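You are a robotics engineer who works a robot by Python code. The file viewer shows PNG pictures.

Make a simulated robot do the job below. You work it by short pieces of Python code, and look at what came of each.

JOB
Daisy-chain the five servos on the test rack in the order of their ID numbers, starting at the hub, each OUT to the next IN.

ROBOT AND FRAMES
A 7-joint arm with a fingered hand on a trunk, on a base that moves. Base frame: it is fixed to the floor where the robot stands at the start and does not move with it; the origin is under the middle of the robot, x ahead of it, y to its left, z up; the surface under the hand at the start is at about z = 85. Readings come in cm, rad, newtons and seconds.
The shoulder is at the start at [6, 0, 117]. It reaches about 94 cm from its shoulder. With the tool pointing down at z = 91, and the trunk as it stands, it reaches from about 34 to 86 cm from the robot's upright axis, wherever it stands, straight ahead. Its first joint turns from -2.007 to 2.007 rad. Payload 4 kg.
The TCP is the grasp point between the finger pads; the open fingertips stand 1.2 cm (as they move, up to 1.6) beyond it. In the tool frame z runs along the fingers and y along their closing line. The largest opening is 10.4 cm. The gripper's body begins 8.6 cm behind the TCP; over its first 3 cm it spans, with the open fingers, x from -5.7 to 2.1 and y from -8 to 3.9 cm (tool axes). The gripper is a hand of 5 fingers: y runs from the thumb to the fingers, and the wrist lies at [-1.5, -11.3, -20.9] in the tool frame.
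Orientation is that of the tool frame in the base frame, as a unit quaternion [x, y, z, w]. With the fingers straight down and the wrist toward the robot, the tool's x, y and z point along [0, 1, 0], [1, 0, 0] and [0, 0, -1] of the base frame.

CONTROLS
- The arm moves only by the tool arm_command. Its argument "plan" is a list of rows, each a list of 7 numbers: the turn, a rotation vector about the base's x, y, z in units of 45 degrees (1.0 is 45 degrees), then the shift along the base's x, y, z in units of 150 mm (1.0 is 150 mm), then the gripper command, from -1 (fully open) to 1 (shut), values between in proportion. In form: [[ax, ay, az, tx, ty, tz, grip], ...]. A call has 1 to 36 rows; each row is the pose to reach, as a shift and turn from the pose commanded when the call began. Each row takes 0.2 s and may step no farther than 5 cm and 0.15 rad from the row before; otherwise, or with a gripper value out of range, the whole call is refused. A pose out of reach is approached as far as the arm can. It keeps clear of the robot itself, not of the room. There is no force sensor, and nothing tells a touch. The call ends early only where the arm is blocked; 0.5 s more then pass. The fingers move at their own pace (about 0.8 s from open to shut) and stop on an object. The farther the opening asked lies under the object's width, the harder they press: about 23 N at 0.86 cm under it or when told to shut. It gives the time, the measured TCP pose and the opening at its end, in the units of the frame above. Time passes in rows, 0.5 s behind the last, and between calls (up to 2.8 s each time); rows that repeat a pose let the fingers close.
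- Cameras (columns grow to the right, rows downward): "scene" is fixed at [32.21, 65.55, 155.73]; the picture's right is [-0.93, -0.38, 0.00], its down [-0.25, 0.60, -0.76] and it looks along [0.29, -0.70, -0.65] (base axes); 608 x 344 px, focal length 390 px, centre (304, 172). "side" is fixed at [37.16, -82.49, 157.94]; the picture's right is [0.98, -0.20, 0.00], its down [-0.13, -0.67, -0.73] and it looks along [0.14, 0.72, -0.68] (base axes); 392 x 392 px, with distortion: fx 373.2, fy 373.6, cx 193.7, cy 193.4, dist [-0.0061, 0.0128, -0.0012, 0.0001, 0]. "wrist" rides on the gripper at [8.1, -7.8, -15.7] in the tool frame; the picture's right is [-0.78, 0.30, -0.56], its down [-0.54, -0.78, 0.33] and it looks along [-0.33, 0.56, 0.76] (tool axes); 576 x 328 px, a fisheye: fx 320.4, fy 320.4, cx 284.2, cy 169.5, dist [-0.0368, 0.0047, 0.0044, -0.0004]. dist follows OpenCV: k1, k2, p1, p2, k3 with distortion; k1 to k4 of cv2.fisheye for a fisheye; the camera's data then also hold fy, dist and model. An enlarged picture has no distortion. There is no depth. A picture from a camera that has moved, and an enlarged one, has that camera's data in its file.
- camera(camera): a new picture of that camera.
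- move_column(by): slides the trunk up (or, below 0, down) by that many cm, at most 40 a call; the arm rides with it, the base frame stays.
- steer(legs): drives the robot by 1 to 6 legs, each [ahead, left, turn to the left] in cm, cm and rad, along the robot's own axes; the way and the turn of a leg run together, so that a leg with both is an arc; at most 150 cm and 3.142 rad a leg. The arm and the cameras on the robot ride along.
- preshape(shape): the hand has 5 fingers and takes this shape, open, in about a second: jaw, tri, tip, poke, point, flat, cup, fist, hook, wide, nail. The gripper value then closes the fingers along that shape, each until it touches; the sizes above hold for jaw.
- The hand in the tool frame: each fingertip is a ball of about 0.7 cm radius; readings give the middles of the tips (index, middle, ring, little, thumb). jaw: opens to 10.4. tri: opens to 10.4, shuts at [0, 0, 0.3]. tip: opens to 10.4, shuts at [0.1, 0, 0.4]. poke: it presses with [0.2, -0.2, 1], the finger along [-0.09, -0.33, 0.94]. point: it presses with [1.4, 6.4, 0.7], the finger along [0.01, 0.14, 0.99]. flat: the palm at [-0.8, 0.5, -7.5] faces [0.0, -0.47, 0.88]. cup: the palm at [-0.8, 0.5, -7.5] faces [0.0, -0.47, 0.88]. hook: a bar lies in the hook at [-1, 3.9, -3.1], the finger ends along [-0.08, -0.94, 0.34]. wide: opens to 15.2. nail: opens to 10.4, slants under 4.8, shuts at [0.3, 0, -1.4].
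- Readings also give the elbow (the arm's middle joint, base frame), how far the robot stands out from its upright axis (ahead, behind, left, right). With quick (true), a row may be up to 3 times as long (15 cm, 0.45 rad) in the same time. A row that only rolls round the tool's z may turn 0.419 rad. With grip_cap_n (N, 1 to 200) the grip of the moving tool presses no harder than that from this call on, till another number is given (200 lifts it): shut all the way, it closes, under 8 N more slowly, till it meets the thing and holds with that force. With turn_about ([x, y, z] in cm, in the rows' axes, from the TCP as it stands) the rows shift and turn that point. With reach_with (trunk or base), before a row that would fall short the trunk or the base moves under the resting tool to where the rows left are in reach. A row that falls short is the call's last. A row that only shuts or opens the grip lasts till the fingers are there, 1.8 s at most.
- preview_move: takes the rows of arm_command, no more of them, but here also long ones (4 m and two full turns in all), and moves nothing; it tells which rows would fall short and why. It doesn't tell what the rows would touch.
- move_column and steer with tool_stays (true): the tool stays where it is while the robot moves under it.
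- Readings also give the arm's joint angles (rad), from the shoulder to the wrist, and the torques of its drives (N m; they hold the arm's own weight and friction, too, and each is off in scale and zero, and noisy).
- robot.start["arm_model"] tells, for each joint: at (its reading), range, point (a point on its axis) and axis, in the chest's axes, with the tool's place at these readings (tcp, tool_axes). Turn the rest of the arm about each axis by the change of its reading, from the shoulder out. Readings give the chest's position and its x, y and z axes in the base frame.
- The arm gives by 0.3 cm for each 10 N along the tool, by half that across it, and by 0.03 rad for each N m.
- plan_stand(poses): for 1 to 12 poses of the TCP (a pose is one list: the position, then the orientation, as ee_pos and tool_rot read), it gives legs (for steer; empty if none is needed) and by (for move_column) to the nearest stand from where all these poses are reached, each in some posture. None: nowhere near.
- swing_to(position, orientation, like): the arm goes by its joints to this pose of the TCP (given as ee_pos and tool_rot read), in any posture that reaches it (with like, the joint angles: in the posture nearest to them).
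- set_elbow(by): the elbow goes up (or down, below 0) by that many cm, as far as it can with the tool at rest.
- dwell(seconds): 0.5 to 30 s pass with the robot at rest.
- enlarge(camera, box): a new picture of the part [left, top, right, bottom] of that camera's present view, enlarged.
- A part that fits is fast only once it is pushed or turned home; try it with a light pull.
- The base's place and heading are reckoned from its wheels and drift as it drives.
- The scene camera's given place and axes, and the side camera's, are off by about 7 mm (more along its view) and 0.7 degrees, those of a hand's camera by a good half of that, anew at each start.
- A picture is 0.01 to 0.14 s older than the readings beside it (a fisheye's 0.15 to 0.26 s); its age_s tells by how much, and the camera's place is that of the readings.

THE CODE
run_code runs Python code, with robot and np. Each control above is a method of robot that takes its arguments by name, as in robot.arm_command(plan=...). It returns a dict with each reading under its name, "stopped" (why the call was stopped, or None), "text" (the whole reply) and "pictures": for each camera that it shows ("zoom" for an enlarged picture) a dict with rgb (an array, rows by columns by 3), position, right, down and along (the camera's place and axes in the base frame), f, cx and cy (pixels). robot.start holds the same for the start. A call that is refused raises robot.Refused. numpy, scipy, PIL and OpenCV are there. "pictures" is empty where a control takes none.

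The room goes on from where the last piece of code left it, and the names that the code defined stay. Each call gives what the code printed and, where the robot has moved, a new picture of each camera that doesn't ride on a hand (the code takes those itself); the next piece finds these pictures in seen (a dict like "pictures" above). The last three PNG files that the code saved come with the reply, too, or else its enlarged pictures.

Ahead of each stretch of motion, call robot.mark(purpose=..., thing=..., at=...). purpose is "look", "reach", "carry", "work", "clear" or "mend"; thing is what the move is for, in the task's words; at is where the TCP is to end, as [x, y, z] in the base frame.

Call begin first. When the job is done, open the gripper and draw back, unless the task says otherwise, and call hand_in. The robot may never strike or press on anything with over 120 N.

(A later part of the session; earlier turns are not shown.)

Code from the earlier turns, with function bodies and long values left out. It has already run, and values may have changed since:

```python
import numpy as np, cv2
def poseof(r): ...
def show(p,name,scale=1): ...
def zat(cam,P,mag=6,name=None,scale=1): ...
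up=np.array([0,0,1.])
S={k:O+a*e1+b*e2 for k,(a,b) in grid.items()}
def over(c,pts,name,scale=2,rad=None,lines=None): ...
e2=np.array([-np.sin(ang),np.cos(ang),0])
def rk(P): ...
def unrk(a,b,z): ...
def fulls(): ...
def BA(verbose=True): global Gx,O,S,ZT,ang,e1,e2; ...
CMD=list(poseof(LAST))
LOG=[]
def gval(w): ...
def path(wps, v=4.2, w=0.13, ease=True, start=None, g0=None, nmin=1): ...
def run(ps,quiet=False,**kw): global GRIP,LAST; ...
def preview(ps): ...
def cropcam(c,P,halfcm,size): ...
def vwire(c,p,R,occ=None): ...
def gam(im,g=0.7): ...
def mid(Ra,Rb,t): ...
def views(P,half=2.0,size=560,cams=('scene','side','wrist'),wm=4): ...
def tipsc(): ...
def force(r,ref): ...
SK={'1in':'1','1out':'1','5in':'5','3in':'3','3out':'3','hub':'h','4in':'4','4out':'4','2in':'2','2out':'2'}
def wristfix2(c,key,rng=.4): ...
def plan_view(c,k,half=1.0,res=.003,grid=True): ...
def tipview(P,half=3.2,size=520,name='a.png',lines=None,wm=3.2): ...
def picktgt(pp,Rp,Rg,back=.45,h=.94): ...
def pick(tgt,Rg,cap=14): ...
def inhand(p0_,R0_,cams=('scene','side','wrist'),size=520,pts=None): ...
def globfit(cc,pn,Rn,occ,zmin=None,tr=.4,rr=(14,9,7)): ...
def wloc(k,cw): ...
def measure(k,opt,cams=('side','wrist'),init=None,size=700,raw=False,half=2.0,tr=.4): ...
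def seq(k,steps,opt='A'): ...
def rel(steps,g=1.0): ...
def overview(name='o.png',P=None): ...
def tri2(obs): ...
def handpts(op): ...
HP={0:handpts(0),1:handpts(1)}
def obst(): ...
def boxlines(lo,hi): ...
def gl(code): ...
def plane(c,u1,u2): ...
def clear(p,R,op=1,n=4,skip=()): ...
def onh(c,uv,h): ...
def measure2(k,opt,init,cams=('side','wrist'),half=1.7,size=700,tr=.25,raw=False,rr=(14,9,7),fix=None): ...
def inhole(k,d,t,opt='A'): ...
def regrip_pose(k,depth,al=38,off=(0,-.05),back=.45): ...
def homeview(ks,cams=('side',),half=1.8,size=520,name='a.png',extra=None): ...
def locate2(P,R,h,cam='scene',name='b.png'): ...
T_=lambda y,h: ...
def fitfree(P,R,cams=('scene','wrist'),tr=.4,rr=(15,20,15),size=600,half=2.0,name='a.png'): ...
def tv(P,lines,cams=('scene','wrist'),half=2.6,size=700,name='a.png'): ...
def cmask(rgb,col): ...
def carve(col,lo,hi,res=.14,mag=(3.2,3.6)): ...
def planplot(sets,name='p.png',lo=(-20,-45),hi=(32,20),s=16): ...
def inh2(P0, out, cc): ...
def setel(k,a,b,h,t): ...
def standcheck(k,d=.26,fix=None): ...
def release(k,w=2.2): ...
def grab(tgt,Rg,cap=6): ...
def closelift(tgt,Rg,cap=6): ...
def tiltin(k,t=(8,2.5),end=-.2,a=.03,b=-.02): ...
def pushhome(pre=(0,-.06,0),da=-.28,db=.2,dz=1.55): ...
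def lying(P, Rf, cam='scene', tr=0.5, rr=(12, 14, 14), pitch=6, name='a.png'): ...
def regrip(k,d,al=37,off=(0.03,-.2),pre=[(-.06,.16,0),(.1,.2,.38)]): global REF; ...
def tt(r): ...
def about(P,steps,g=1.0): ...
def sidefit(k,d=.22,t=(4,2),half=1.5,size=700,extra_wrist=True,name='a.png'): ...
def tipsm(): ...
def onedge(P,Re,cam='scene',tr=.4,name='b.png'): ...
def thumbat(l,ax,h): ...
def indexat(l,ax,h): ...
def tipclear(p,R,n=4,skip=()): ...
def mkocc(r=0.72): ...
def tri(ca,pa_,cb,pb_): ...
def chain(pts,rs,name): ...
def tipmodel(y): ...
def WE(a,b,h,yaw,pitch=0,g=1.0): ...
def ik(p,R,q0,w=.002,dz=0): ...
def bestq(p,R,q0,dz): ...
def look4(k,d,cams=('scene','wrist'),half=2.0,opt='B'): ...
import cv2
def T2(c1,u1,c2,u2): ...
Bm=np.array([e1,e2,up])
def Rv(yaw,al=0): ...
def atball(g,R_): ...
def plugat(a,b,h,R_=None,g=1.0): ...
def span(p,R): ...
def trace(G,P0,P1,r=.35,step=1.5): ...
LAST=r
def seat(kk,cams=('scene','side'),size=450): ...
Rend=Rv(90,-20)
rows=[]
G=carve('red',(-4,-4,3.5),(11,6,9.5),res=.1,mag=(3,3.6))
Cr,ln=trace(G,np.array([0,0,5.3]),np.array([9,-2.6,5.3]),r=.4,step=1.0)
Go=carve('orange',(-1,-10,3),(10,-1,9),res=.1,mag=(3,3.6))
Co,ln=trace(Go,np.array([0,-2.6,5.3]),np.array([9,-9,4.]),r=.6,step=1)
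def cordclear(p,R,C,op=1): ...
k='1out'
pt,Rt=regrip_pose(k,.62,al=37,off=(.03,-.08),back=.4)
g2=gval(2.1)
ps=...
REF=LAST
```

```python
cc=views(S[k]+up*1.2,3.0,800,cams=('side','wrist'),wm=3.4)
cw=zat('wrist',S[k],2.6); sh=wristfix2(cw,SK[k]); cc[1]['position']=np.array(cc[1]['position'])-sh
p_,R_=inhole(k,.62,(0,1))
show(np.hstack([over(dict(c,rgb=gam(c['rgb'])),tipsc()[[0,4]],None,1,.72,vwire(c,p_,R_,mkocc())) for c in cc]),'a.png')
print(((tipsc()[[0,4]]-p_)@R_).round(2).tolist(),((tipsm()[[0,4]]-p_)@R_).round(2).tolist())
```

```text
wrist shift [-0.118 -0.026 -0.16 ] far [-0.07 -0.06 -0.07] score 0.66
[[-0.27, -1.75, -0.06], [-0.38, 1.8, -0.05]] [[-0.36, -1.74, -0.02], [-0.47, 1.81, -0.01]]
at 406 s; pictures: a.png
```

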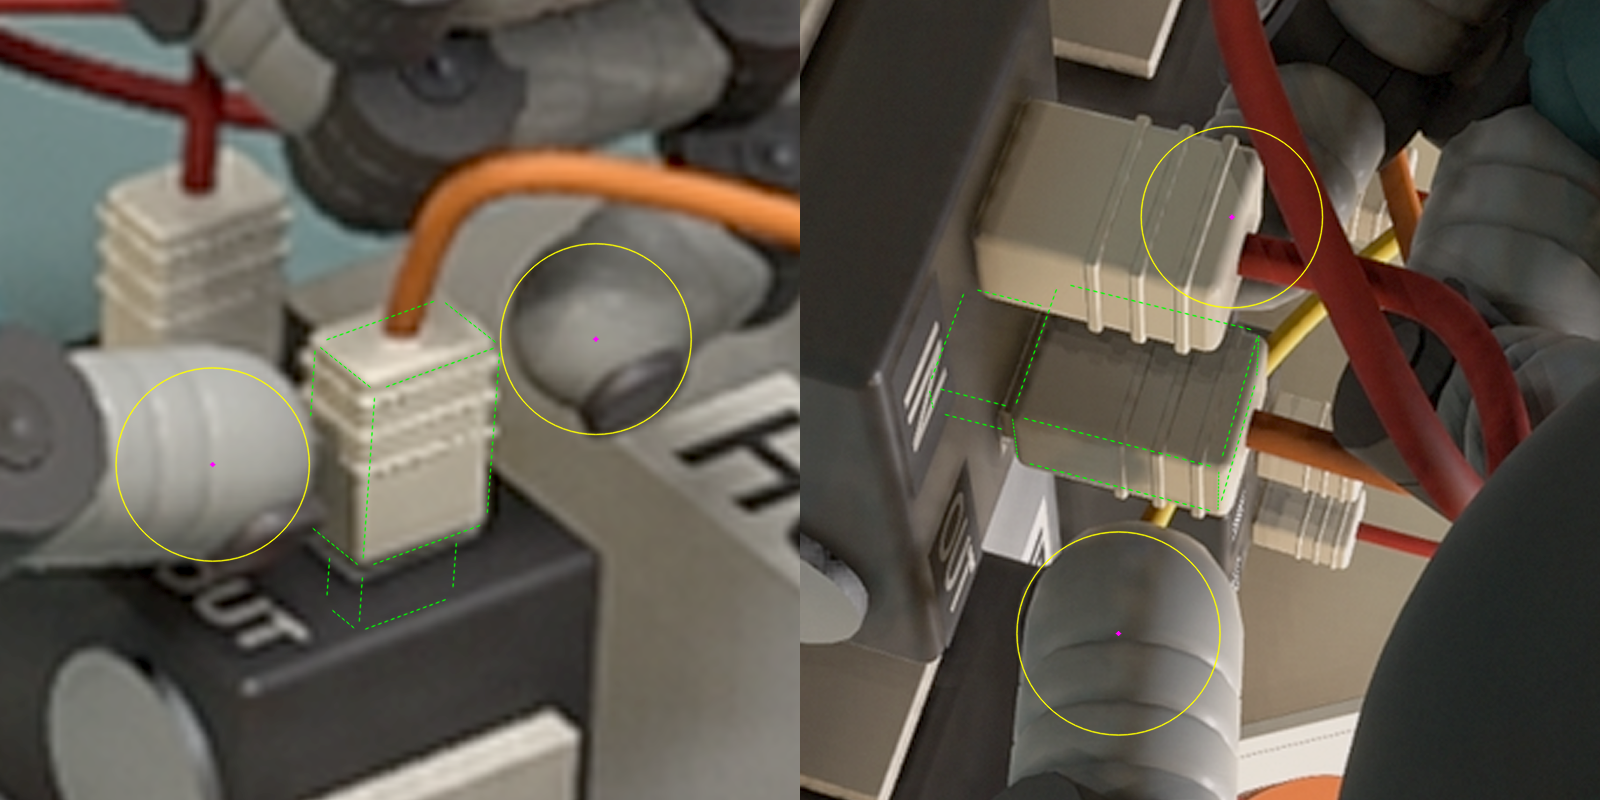

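```python
robot.mark(purpose='mend',thing='orange plug not fully home in ID1 OUT',at=[float(x) for x in CMD[0]-up*1.15])
pushhome(pre=(0,0,0),da=-.25,db=.19,dz=1.15)
```

```text
t 408.3 tcp [ 0.199 -4.059 88.86 ] err [ 0.419 -0.299  0.777] rot [ 0.2  -0.58 -0.16] w 0.65 tips [0.42, 1.08, -1.29] [-0.04, -1.03, -1.67] 
 q [-0.354, 1.004, 0.127, 1.84, 1.382, -1.101, -1.497] tau [-2.4, -11.38, 6.05, 0.58, 1.12, 2.16, 0.32] elbow [-19.   4. 136.]
["joints allow a turn about the tool's z of: [5.411, -1.047]"]
[ 3.3 -5.5 20.1]
at 408 s; pictures: scene, side
```

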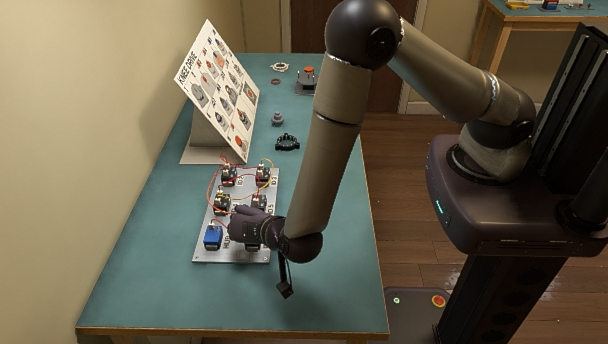

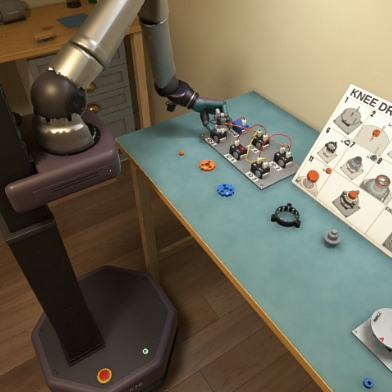

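```python
look4(k,.71,cams=('side','wrist'),opt='A')
```

```text
wrist shift [-0.015  0.022 -0.155] far [0.06 0.03 0.15] score 0.68
at 408 s; pictures: a.png
```

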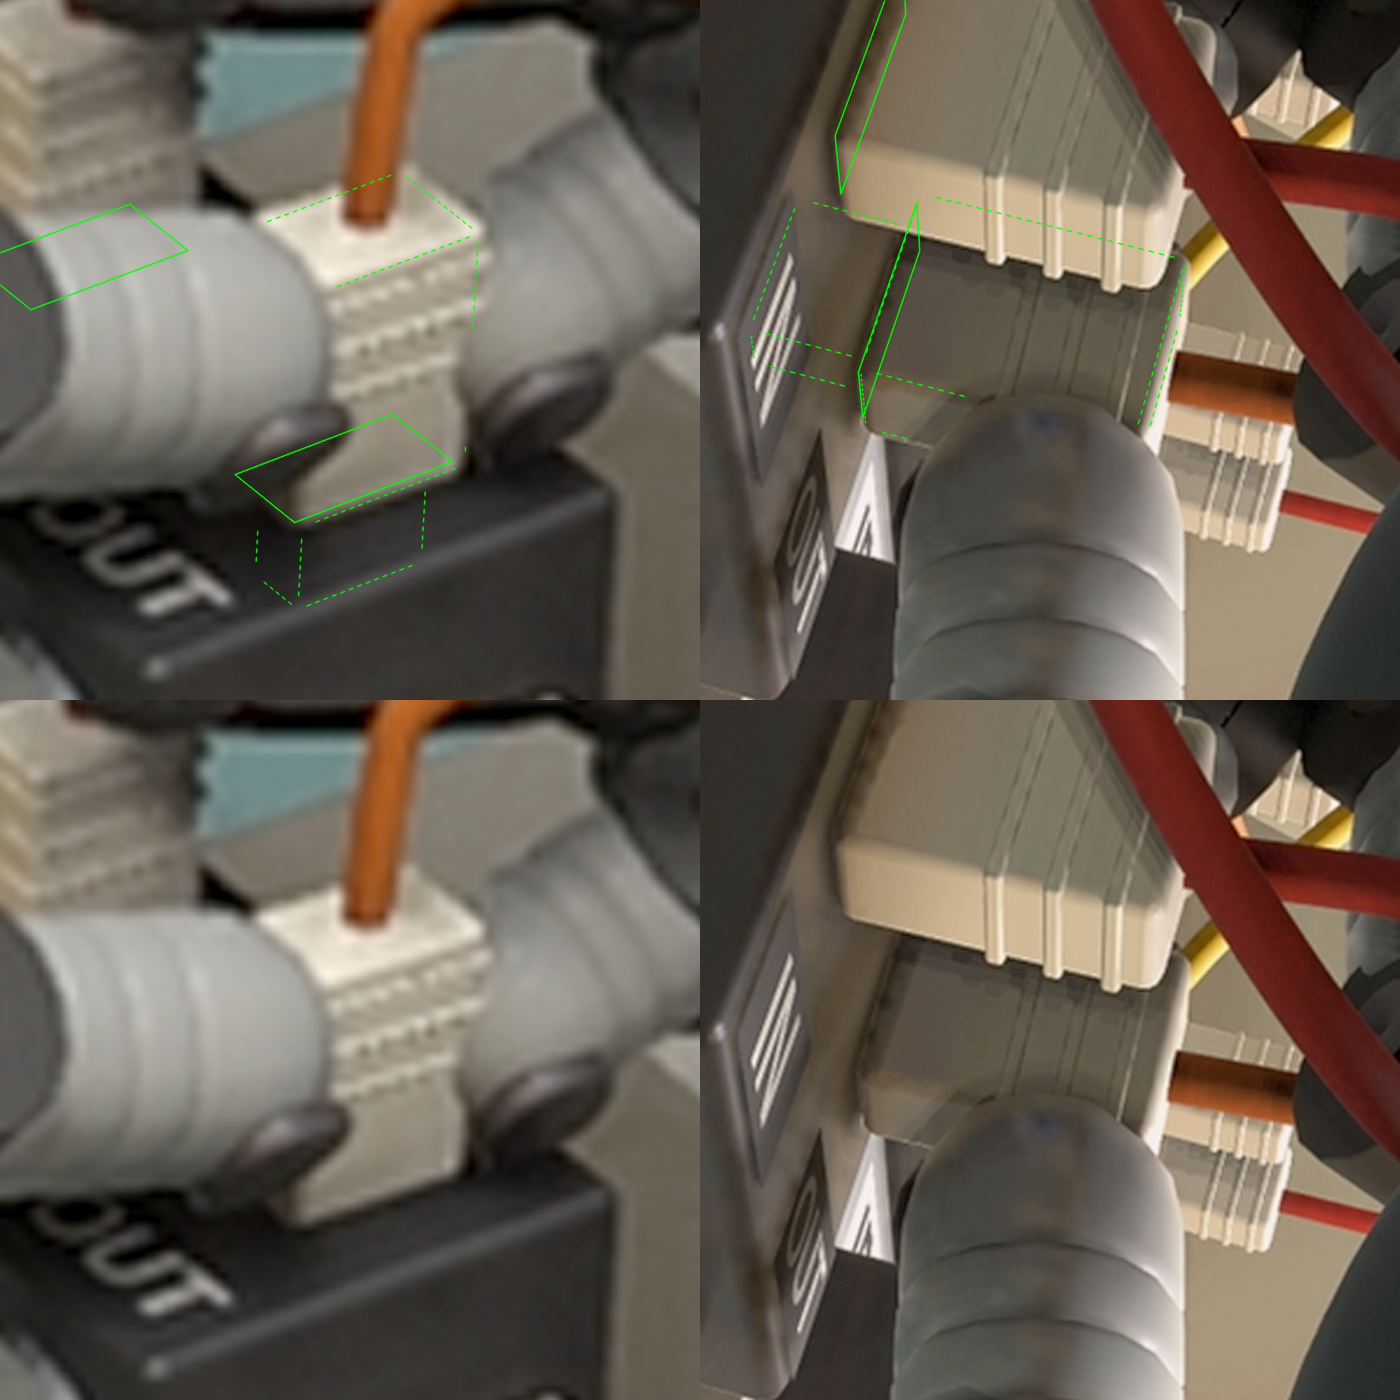

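```python
ps=rel([(.12,-.1,.4),(.21,-.19,.8),(.25,-.24,1.06)])
robot.mark(purpose='work',thing='orange plug in ID1 OUT, light pull',at=[float(x) for x in ps[-1][0]])
r=run(ps); print(force(LAST,REF))
```

```text
t 409.2 tcp [ 0.002 -4.014 89.19 ] err [-0.028 -0.014  0.047] rot [ 0.12  0.04 -0.03] w 0.58 tips [0.42, 1.08, -1.29] [0.14, -1.17, -1.57] 
 q [-0.351, 0.988, 0.127, 1.848, 1.386, -1.091, -1.511] tau [-0.33, -23.4, 0.27, -1.86, -0.3, -0.82, 0.0] elbow [-20.   4. 136.]
["joints allow a turn about the tool's z of: [5.585, -0.873]"]
[ 2.7 -1.3 -4.9]
at 409 s; pictures: scene, side
```

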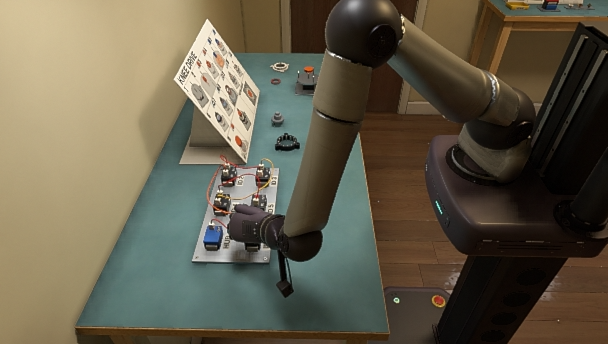

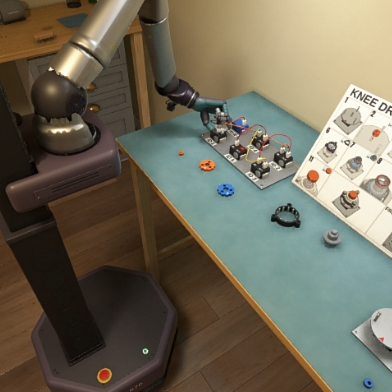

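```python
look4(k,.71,cams=('side','wrist'),opt='A')
```

```text
wrist shift [-0.023 -0.011 -0.005] far [0.06 0.05 0.05] score 0.69
at 409 s; pictures: a.png
```

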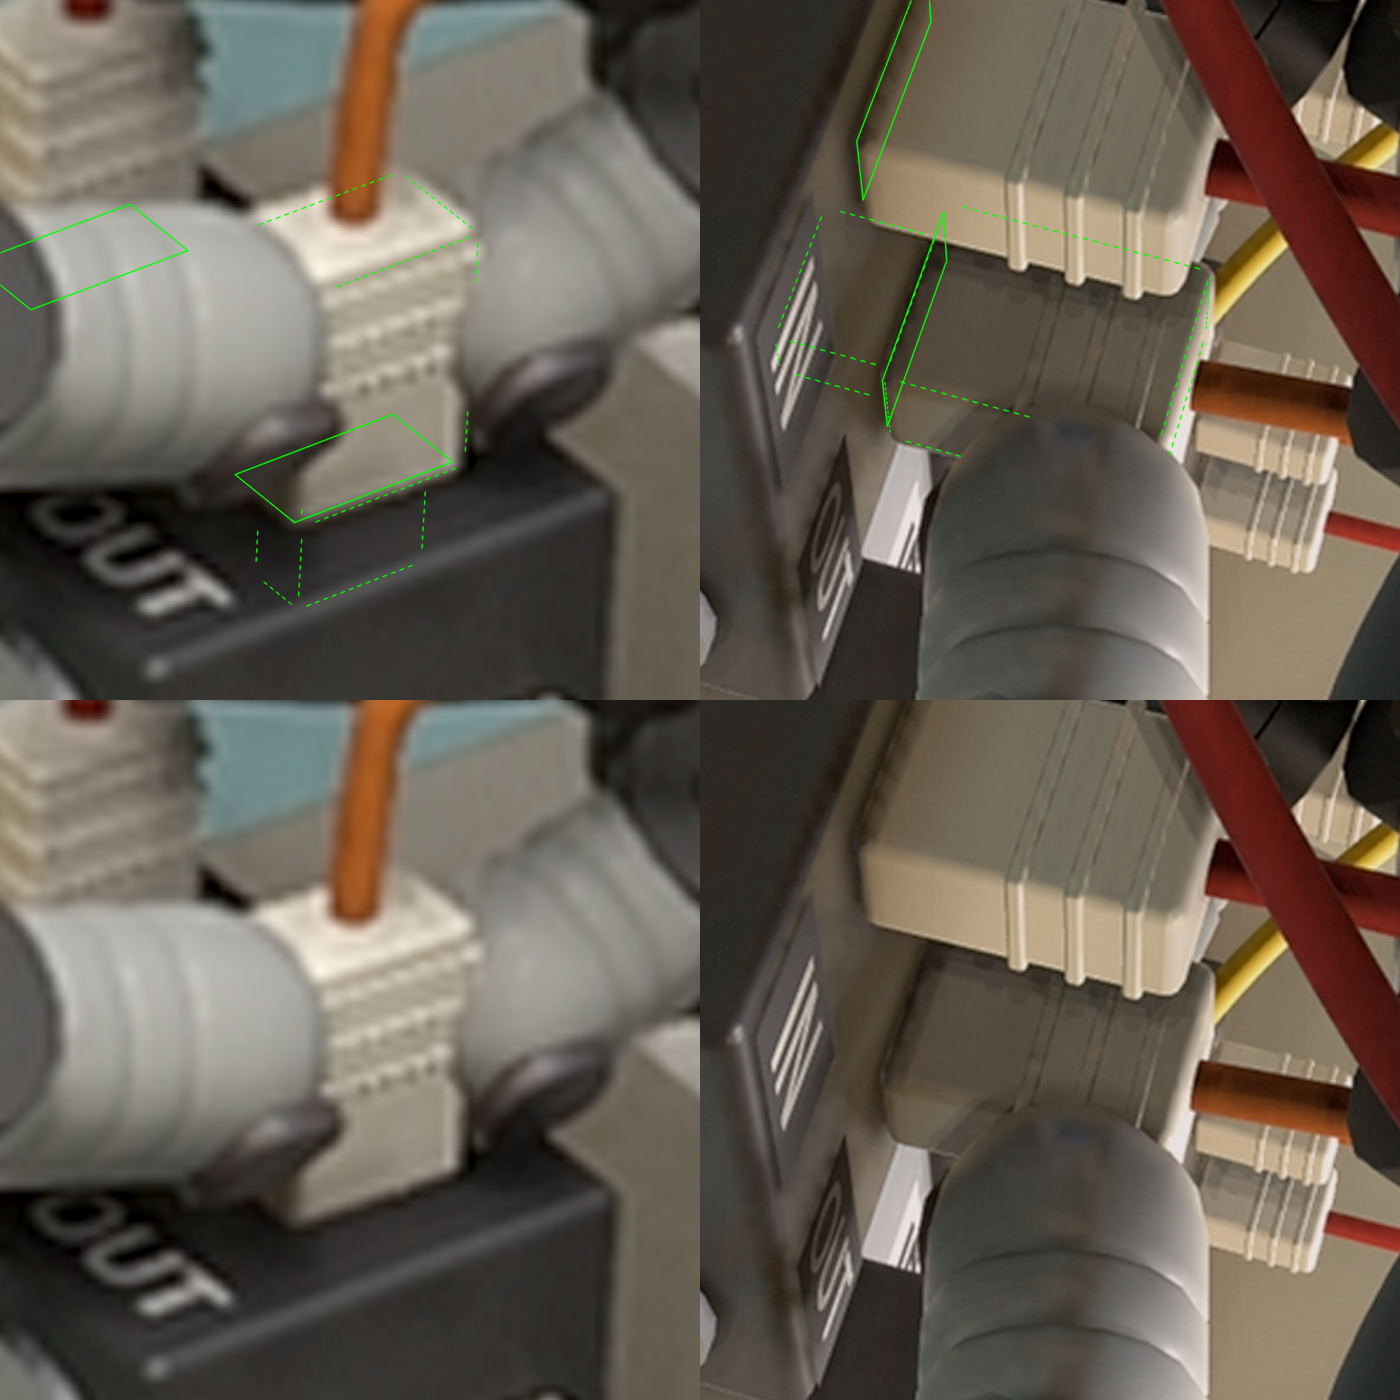

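```python
p0_,R0_=CMD[0].copy(),CMD[1].copy(); g2=gval(2.1)
first=[(p0_-.15*up,R0_,1.0),(p0_-.15*up,R0_,g2),(p0_+.4*e2+.5*up,R0_,g2),(p0_+.75*e2+1.5*up,R0_,g2)]
wps=[(p0_+.85*e2+5*up,R0_,g2),(unrk(-4,-2.5,ZT+16),mid(R0_,Rend,.3),gval(6)),(unrk(-14,-2,ZT+24),Rend,-1.0)]
ps=path(wps,v=4,start=first[-1][:2],g0=g2); preview(first+ps)
robot.mark(purpose='clear',thing='plug in ID1 OUT',at=[float(x) for x in ps[-1][0]])
r=run(first+ps)
```

```text
every row is in reach
fingertips at the last pose, as now bent (base frame): [[53.0, 12.1, 110.2], [51.8, 12.0, 114.9], [52.0, 10.7, 116.1], [52.2, 9.8, 117.0], [51.1, 11.3, 110.5]]
t 412.8 tcp [-14.138  -1.971 109.1  ] err [-0.138  0.029  0.123] rot [0.09 0.03 0.27] w 9.66 tips [-0.05, 5.84, 0.23] [0.0, -5.85, 0.25] 
 q [-0.108, -0.091, 0.29, 2.358, 2.136, -0.574, -2.075] tau [-0.11, -6.82, -0.25, -5.15, -0.64, 0.14, 0.06] elbow [-51.  -6. 152.]
["joints allow a turn about the tool's z of: [5.585, -0.175]"]
at 413 s; pictures: scene, side
```

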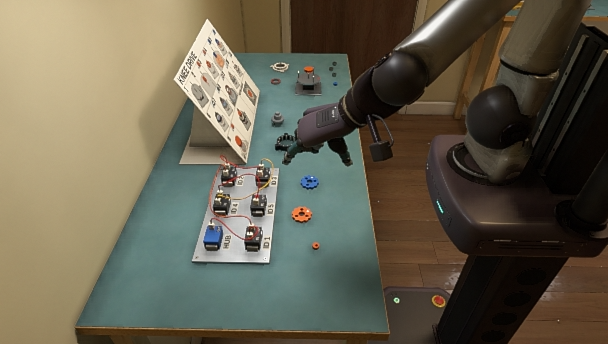

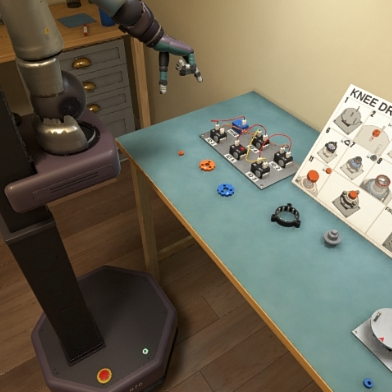

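```python
im=[seat(kk,size=400) for kk in ['hub','1in','1out','2in','2out','3in','3out','4in','4out','5in']]
show(np.vstack([np.hstack(im[i:i+2]) for i in range(0,10,2)]),'b.png')
P=unrk(4,-11.5,ZT+4); fulls()
a_=cropcam(zat('scene',P,2.3),P,17,900)['rgb']; b_=cropcam(zat('side',P,3.3),P,17,900)['rgb']
show(np.hstack([a_,b_]),'a.png')
s0=robot.start['pictures']; now={c:robot.camera(camera=c)['pictures'][c]['rgb'] for c in ('scene','side')}
def two(a,b):
    a=cv2.resize(a,(1060,600),interpolation=cv2.INTER_CUBIC); b=cv2.resize(b,(600,600),interpolation=cv2.INTER_CUBIC); return np.hstack([a,b])
show(np.vstack([two(s0['scene']['rgb'],s0['side']['rgb']),two(now['scene'],now['side'])]),'c.png')
```

```text
hub base a,b,h [-0.04  0.01  0.04] tilt [ 2.  -1.  -3.6] [144, 129]
1in base a,b,h [-0.06  0.01  0.04] tilt [-0.1  0.9 -4.4] [110, 149]
1out base a,b,h [-0.05  0.01  0.03] tilt [ 0.3  1.9 -2.6] [107, 138]
2in base a,b,h [-0.04  0.01  0.04] tilt [-0.1 -0.2 -4.2] [150, 132]
2out base a,b,h [-0.06  0.01  0.05] tilt [-0.  -0.5 -3.6] [118, 146]
3in base a,b,h [-0.04 -0.    0.08] tilt [-1.1  2.2 -4.6] [149, 100]
3out base a,b,h [-0.06 -0.01  0.05] tilt [-1.6 -0.2 -3.2] [123, 148]
4in base a,b,h [-0.05  0.01  0.04] tilt [-0.6 -0.5 -5.1] [150, 149]
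4out base a,b,h [0.01 0.01 0.06] tilt [ 2.1 -2.1 -2.6] [118, 125]
5in base a,b,h [-0.08 -0.02  0.07] tilt [ 2.2 -1.9 -5.9] [148, 143]
at 435 s; pictures: b.png, a.png, c.png
```

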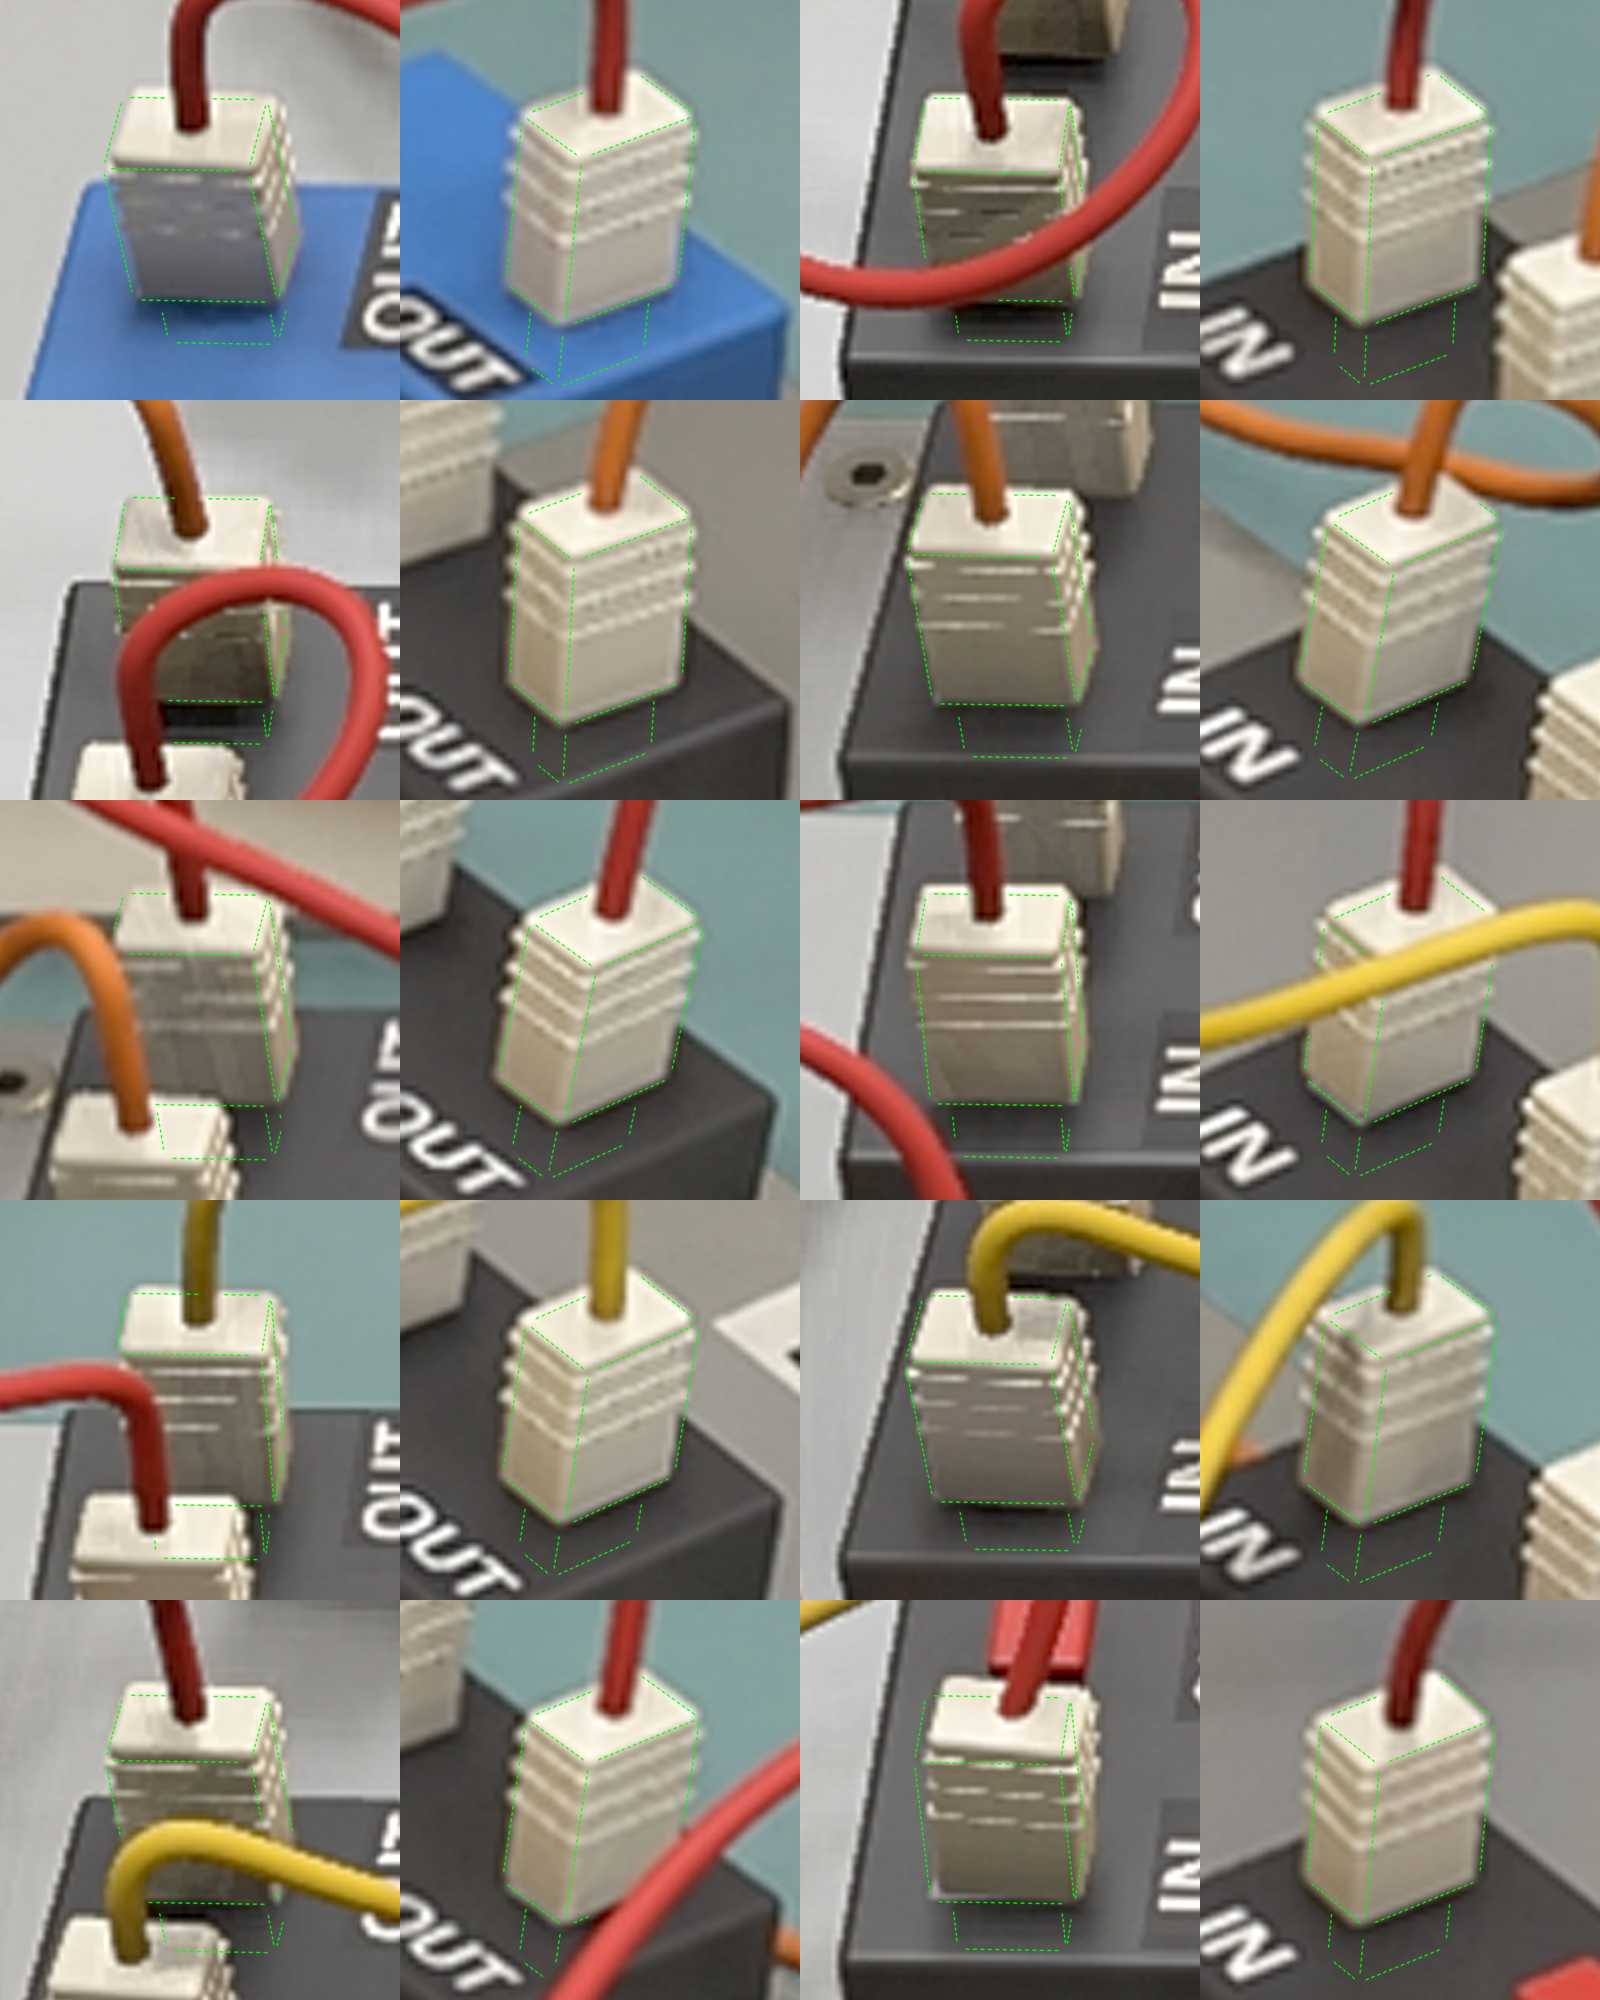

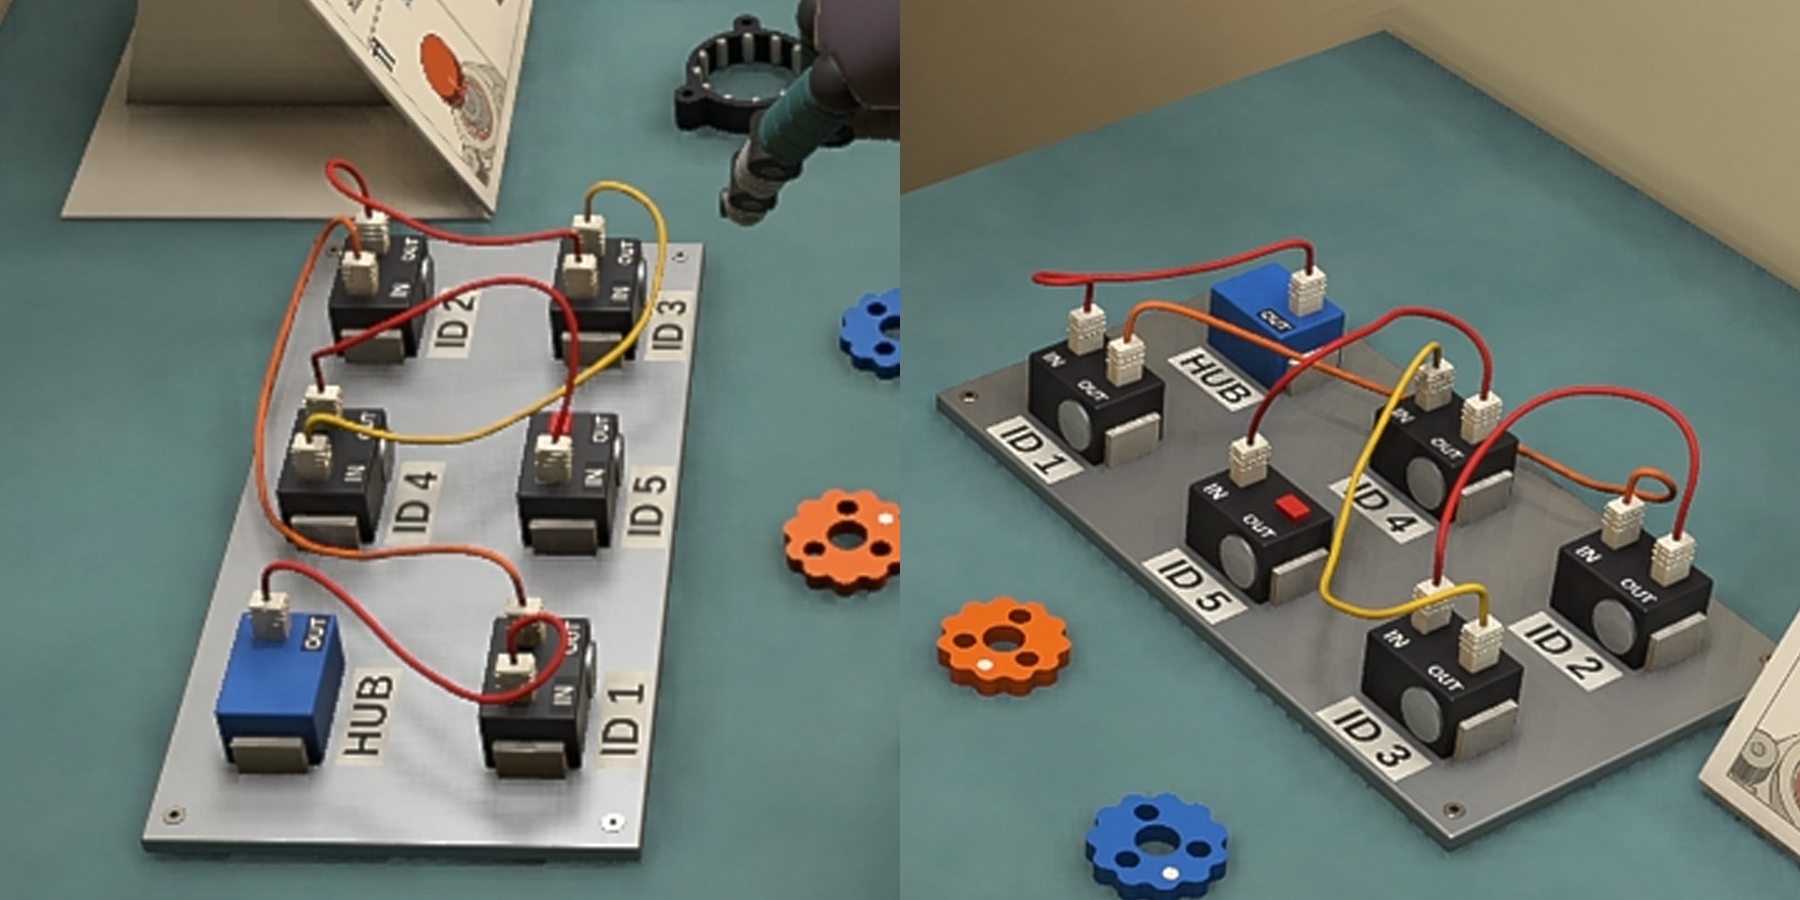

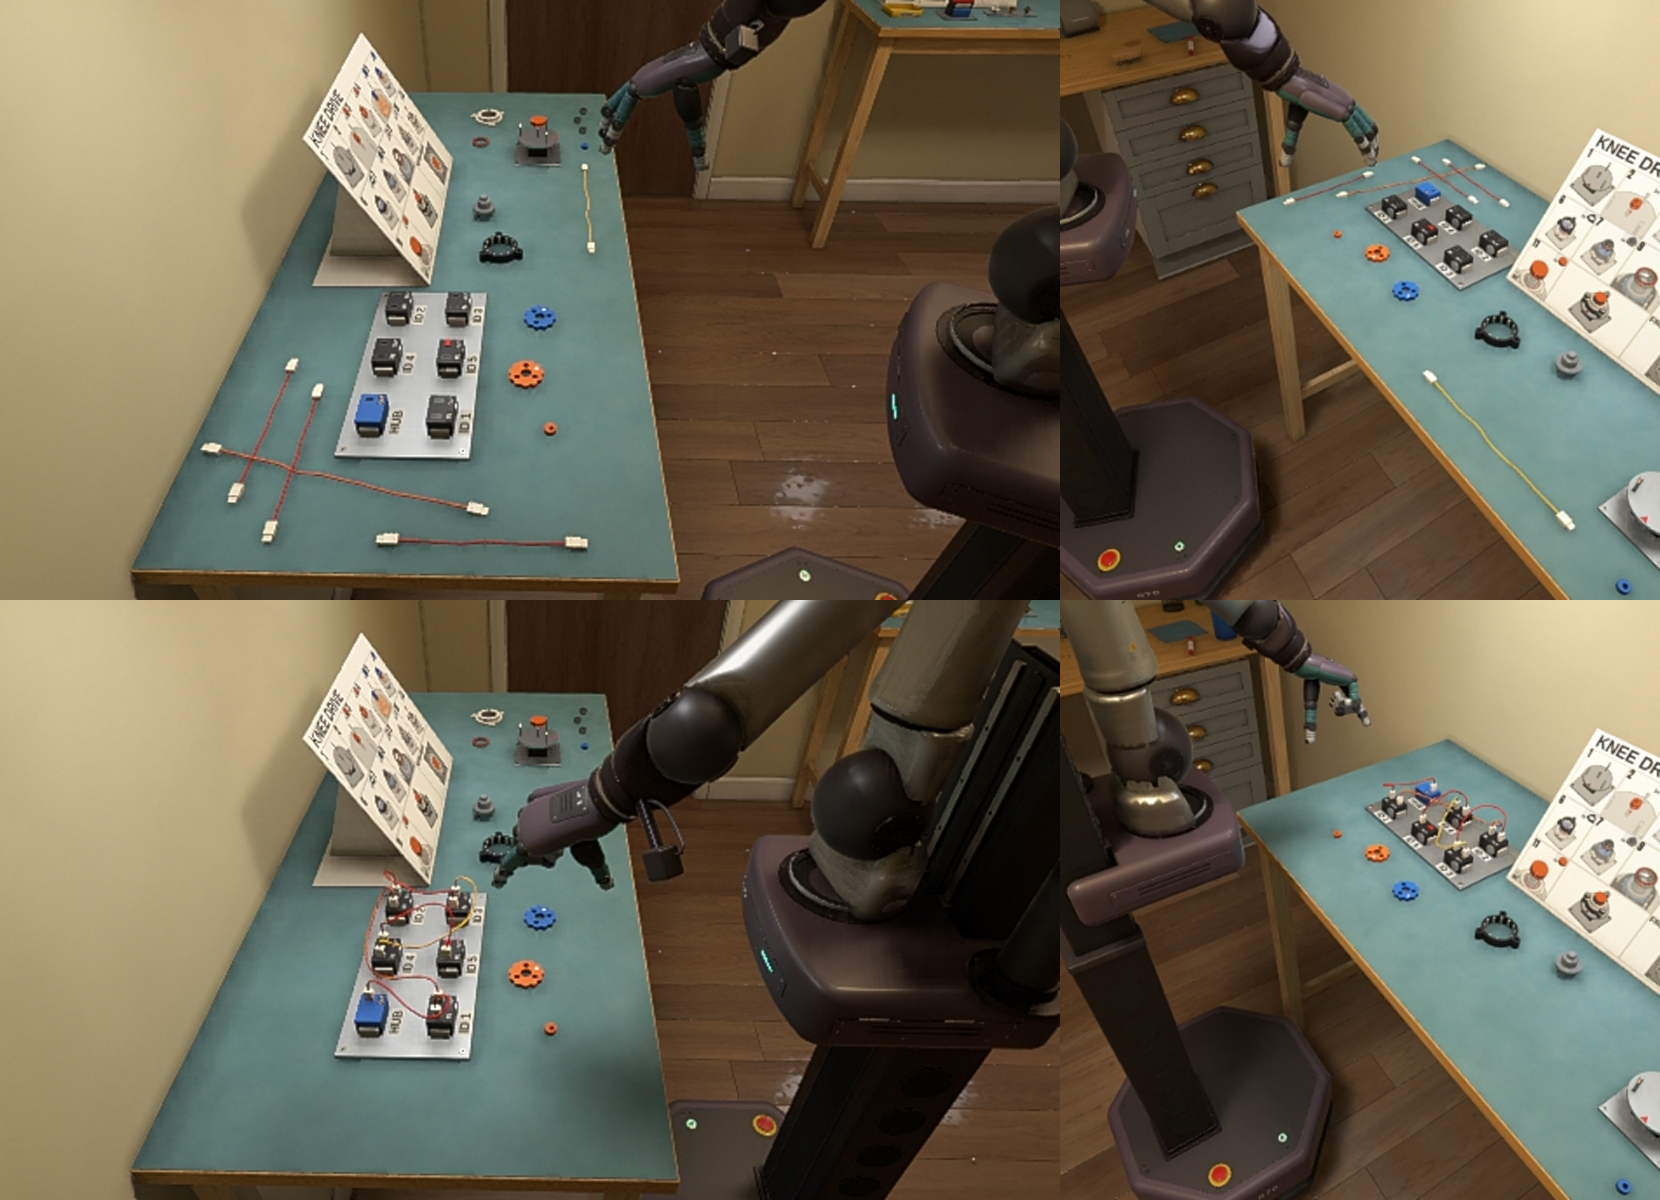

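Request:
hand_in()

```text
Handed in.
```

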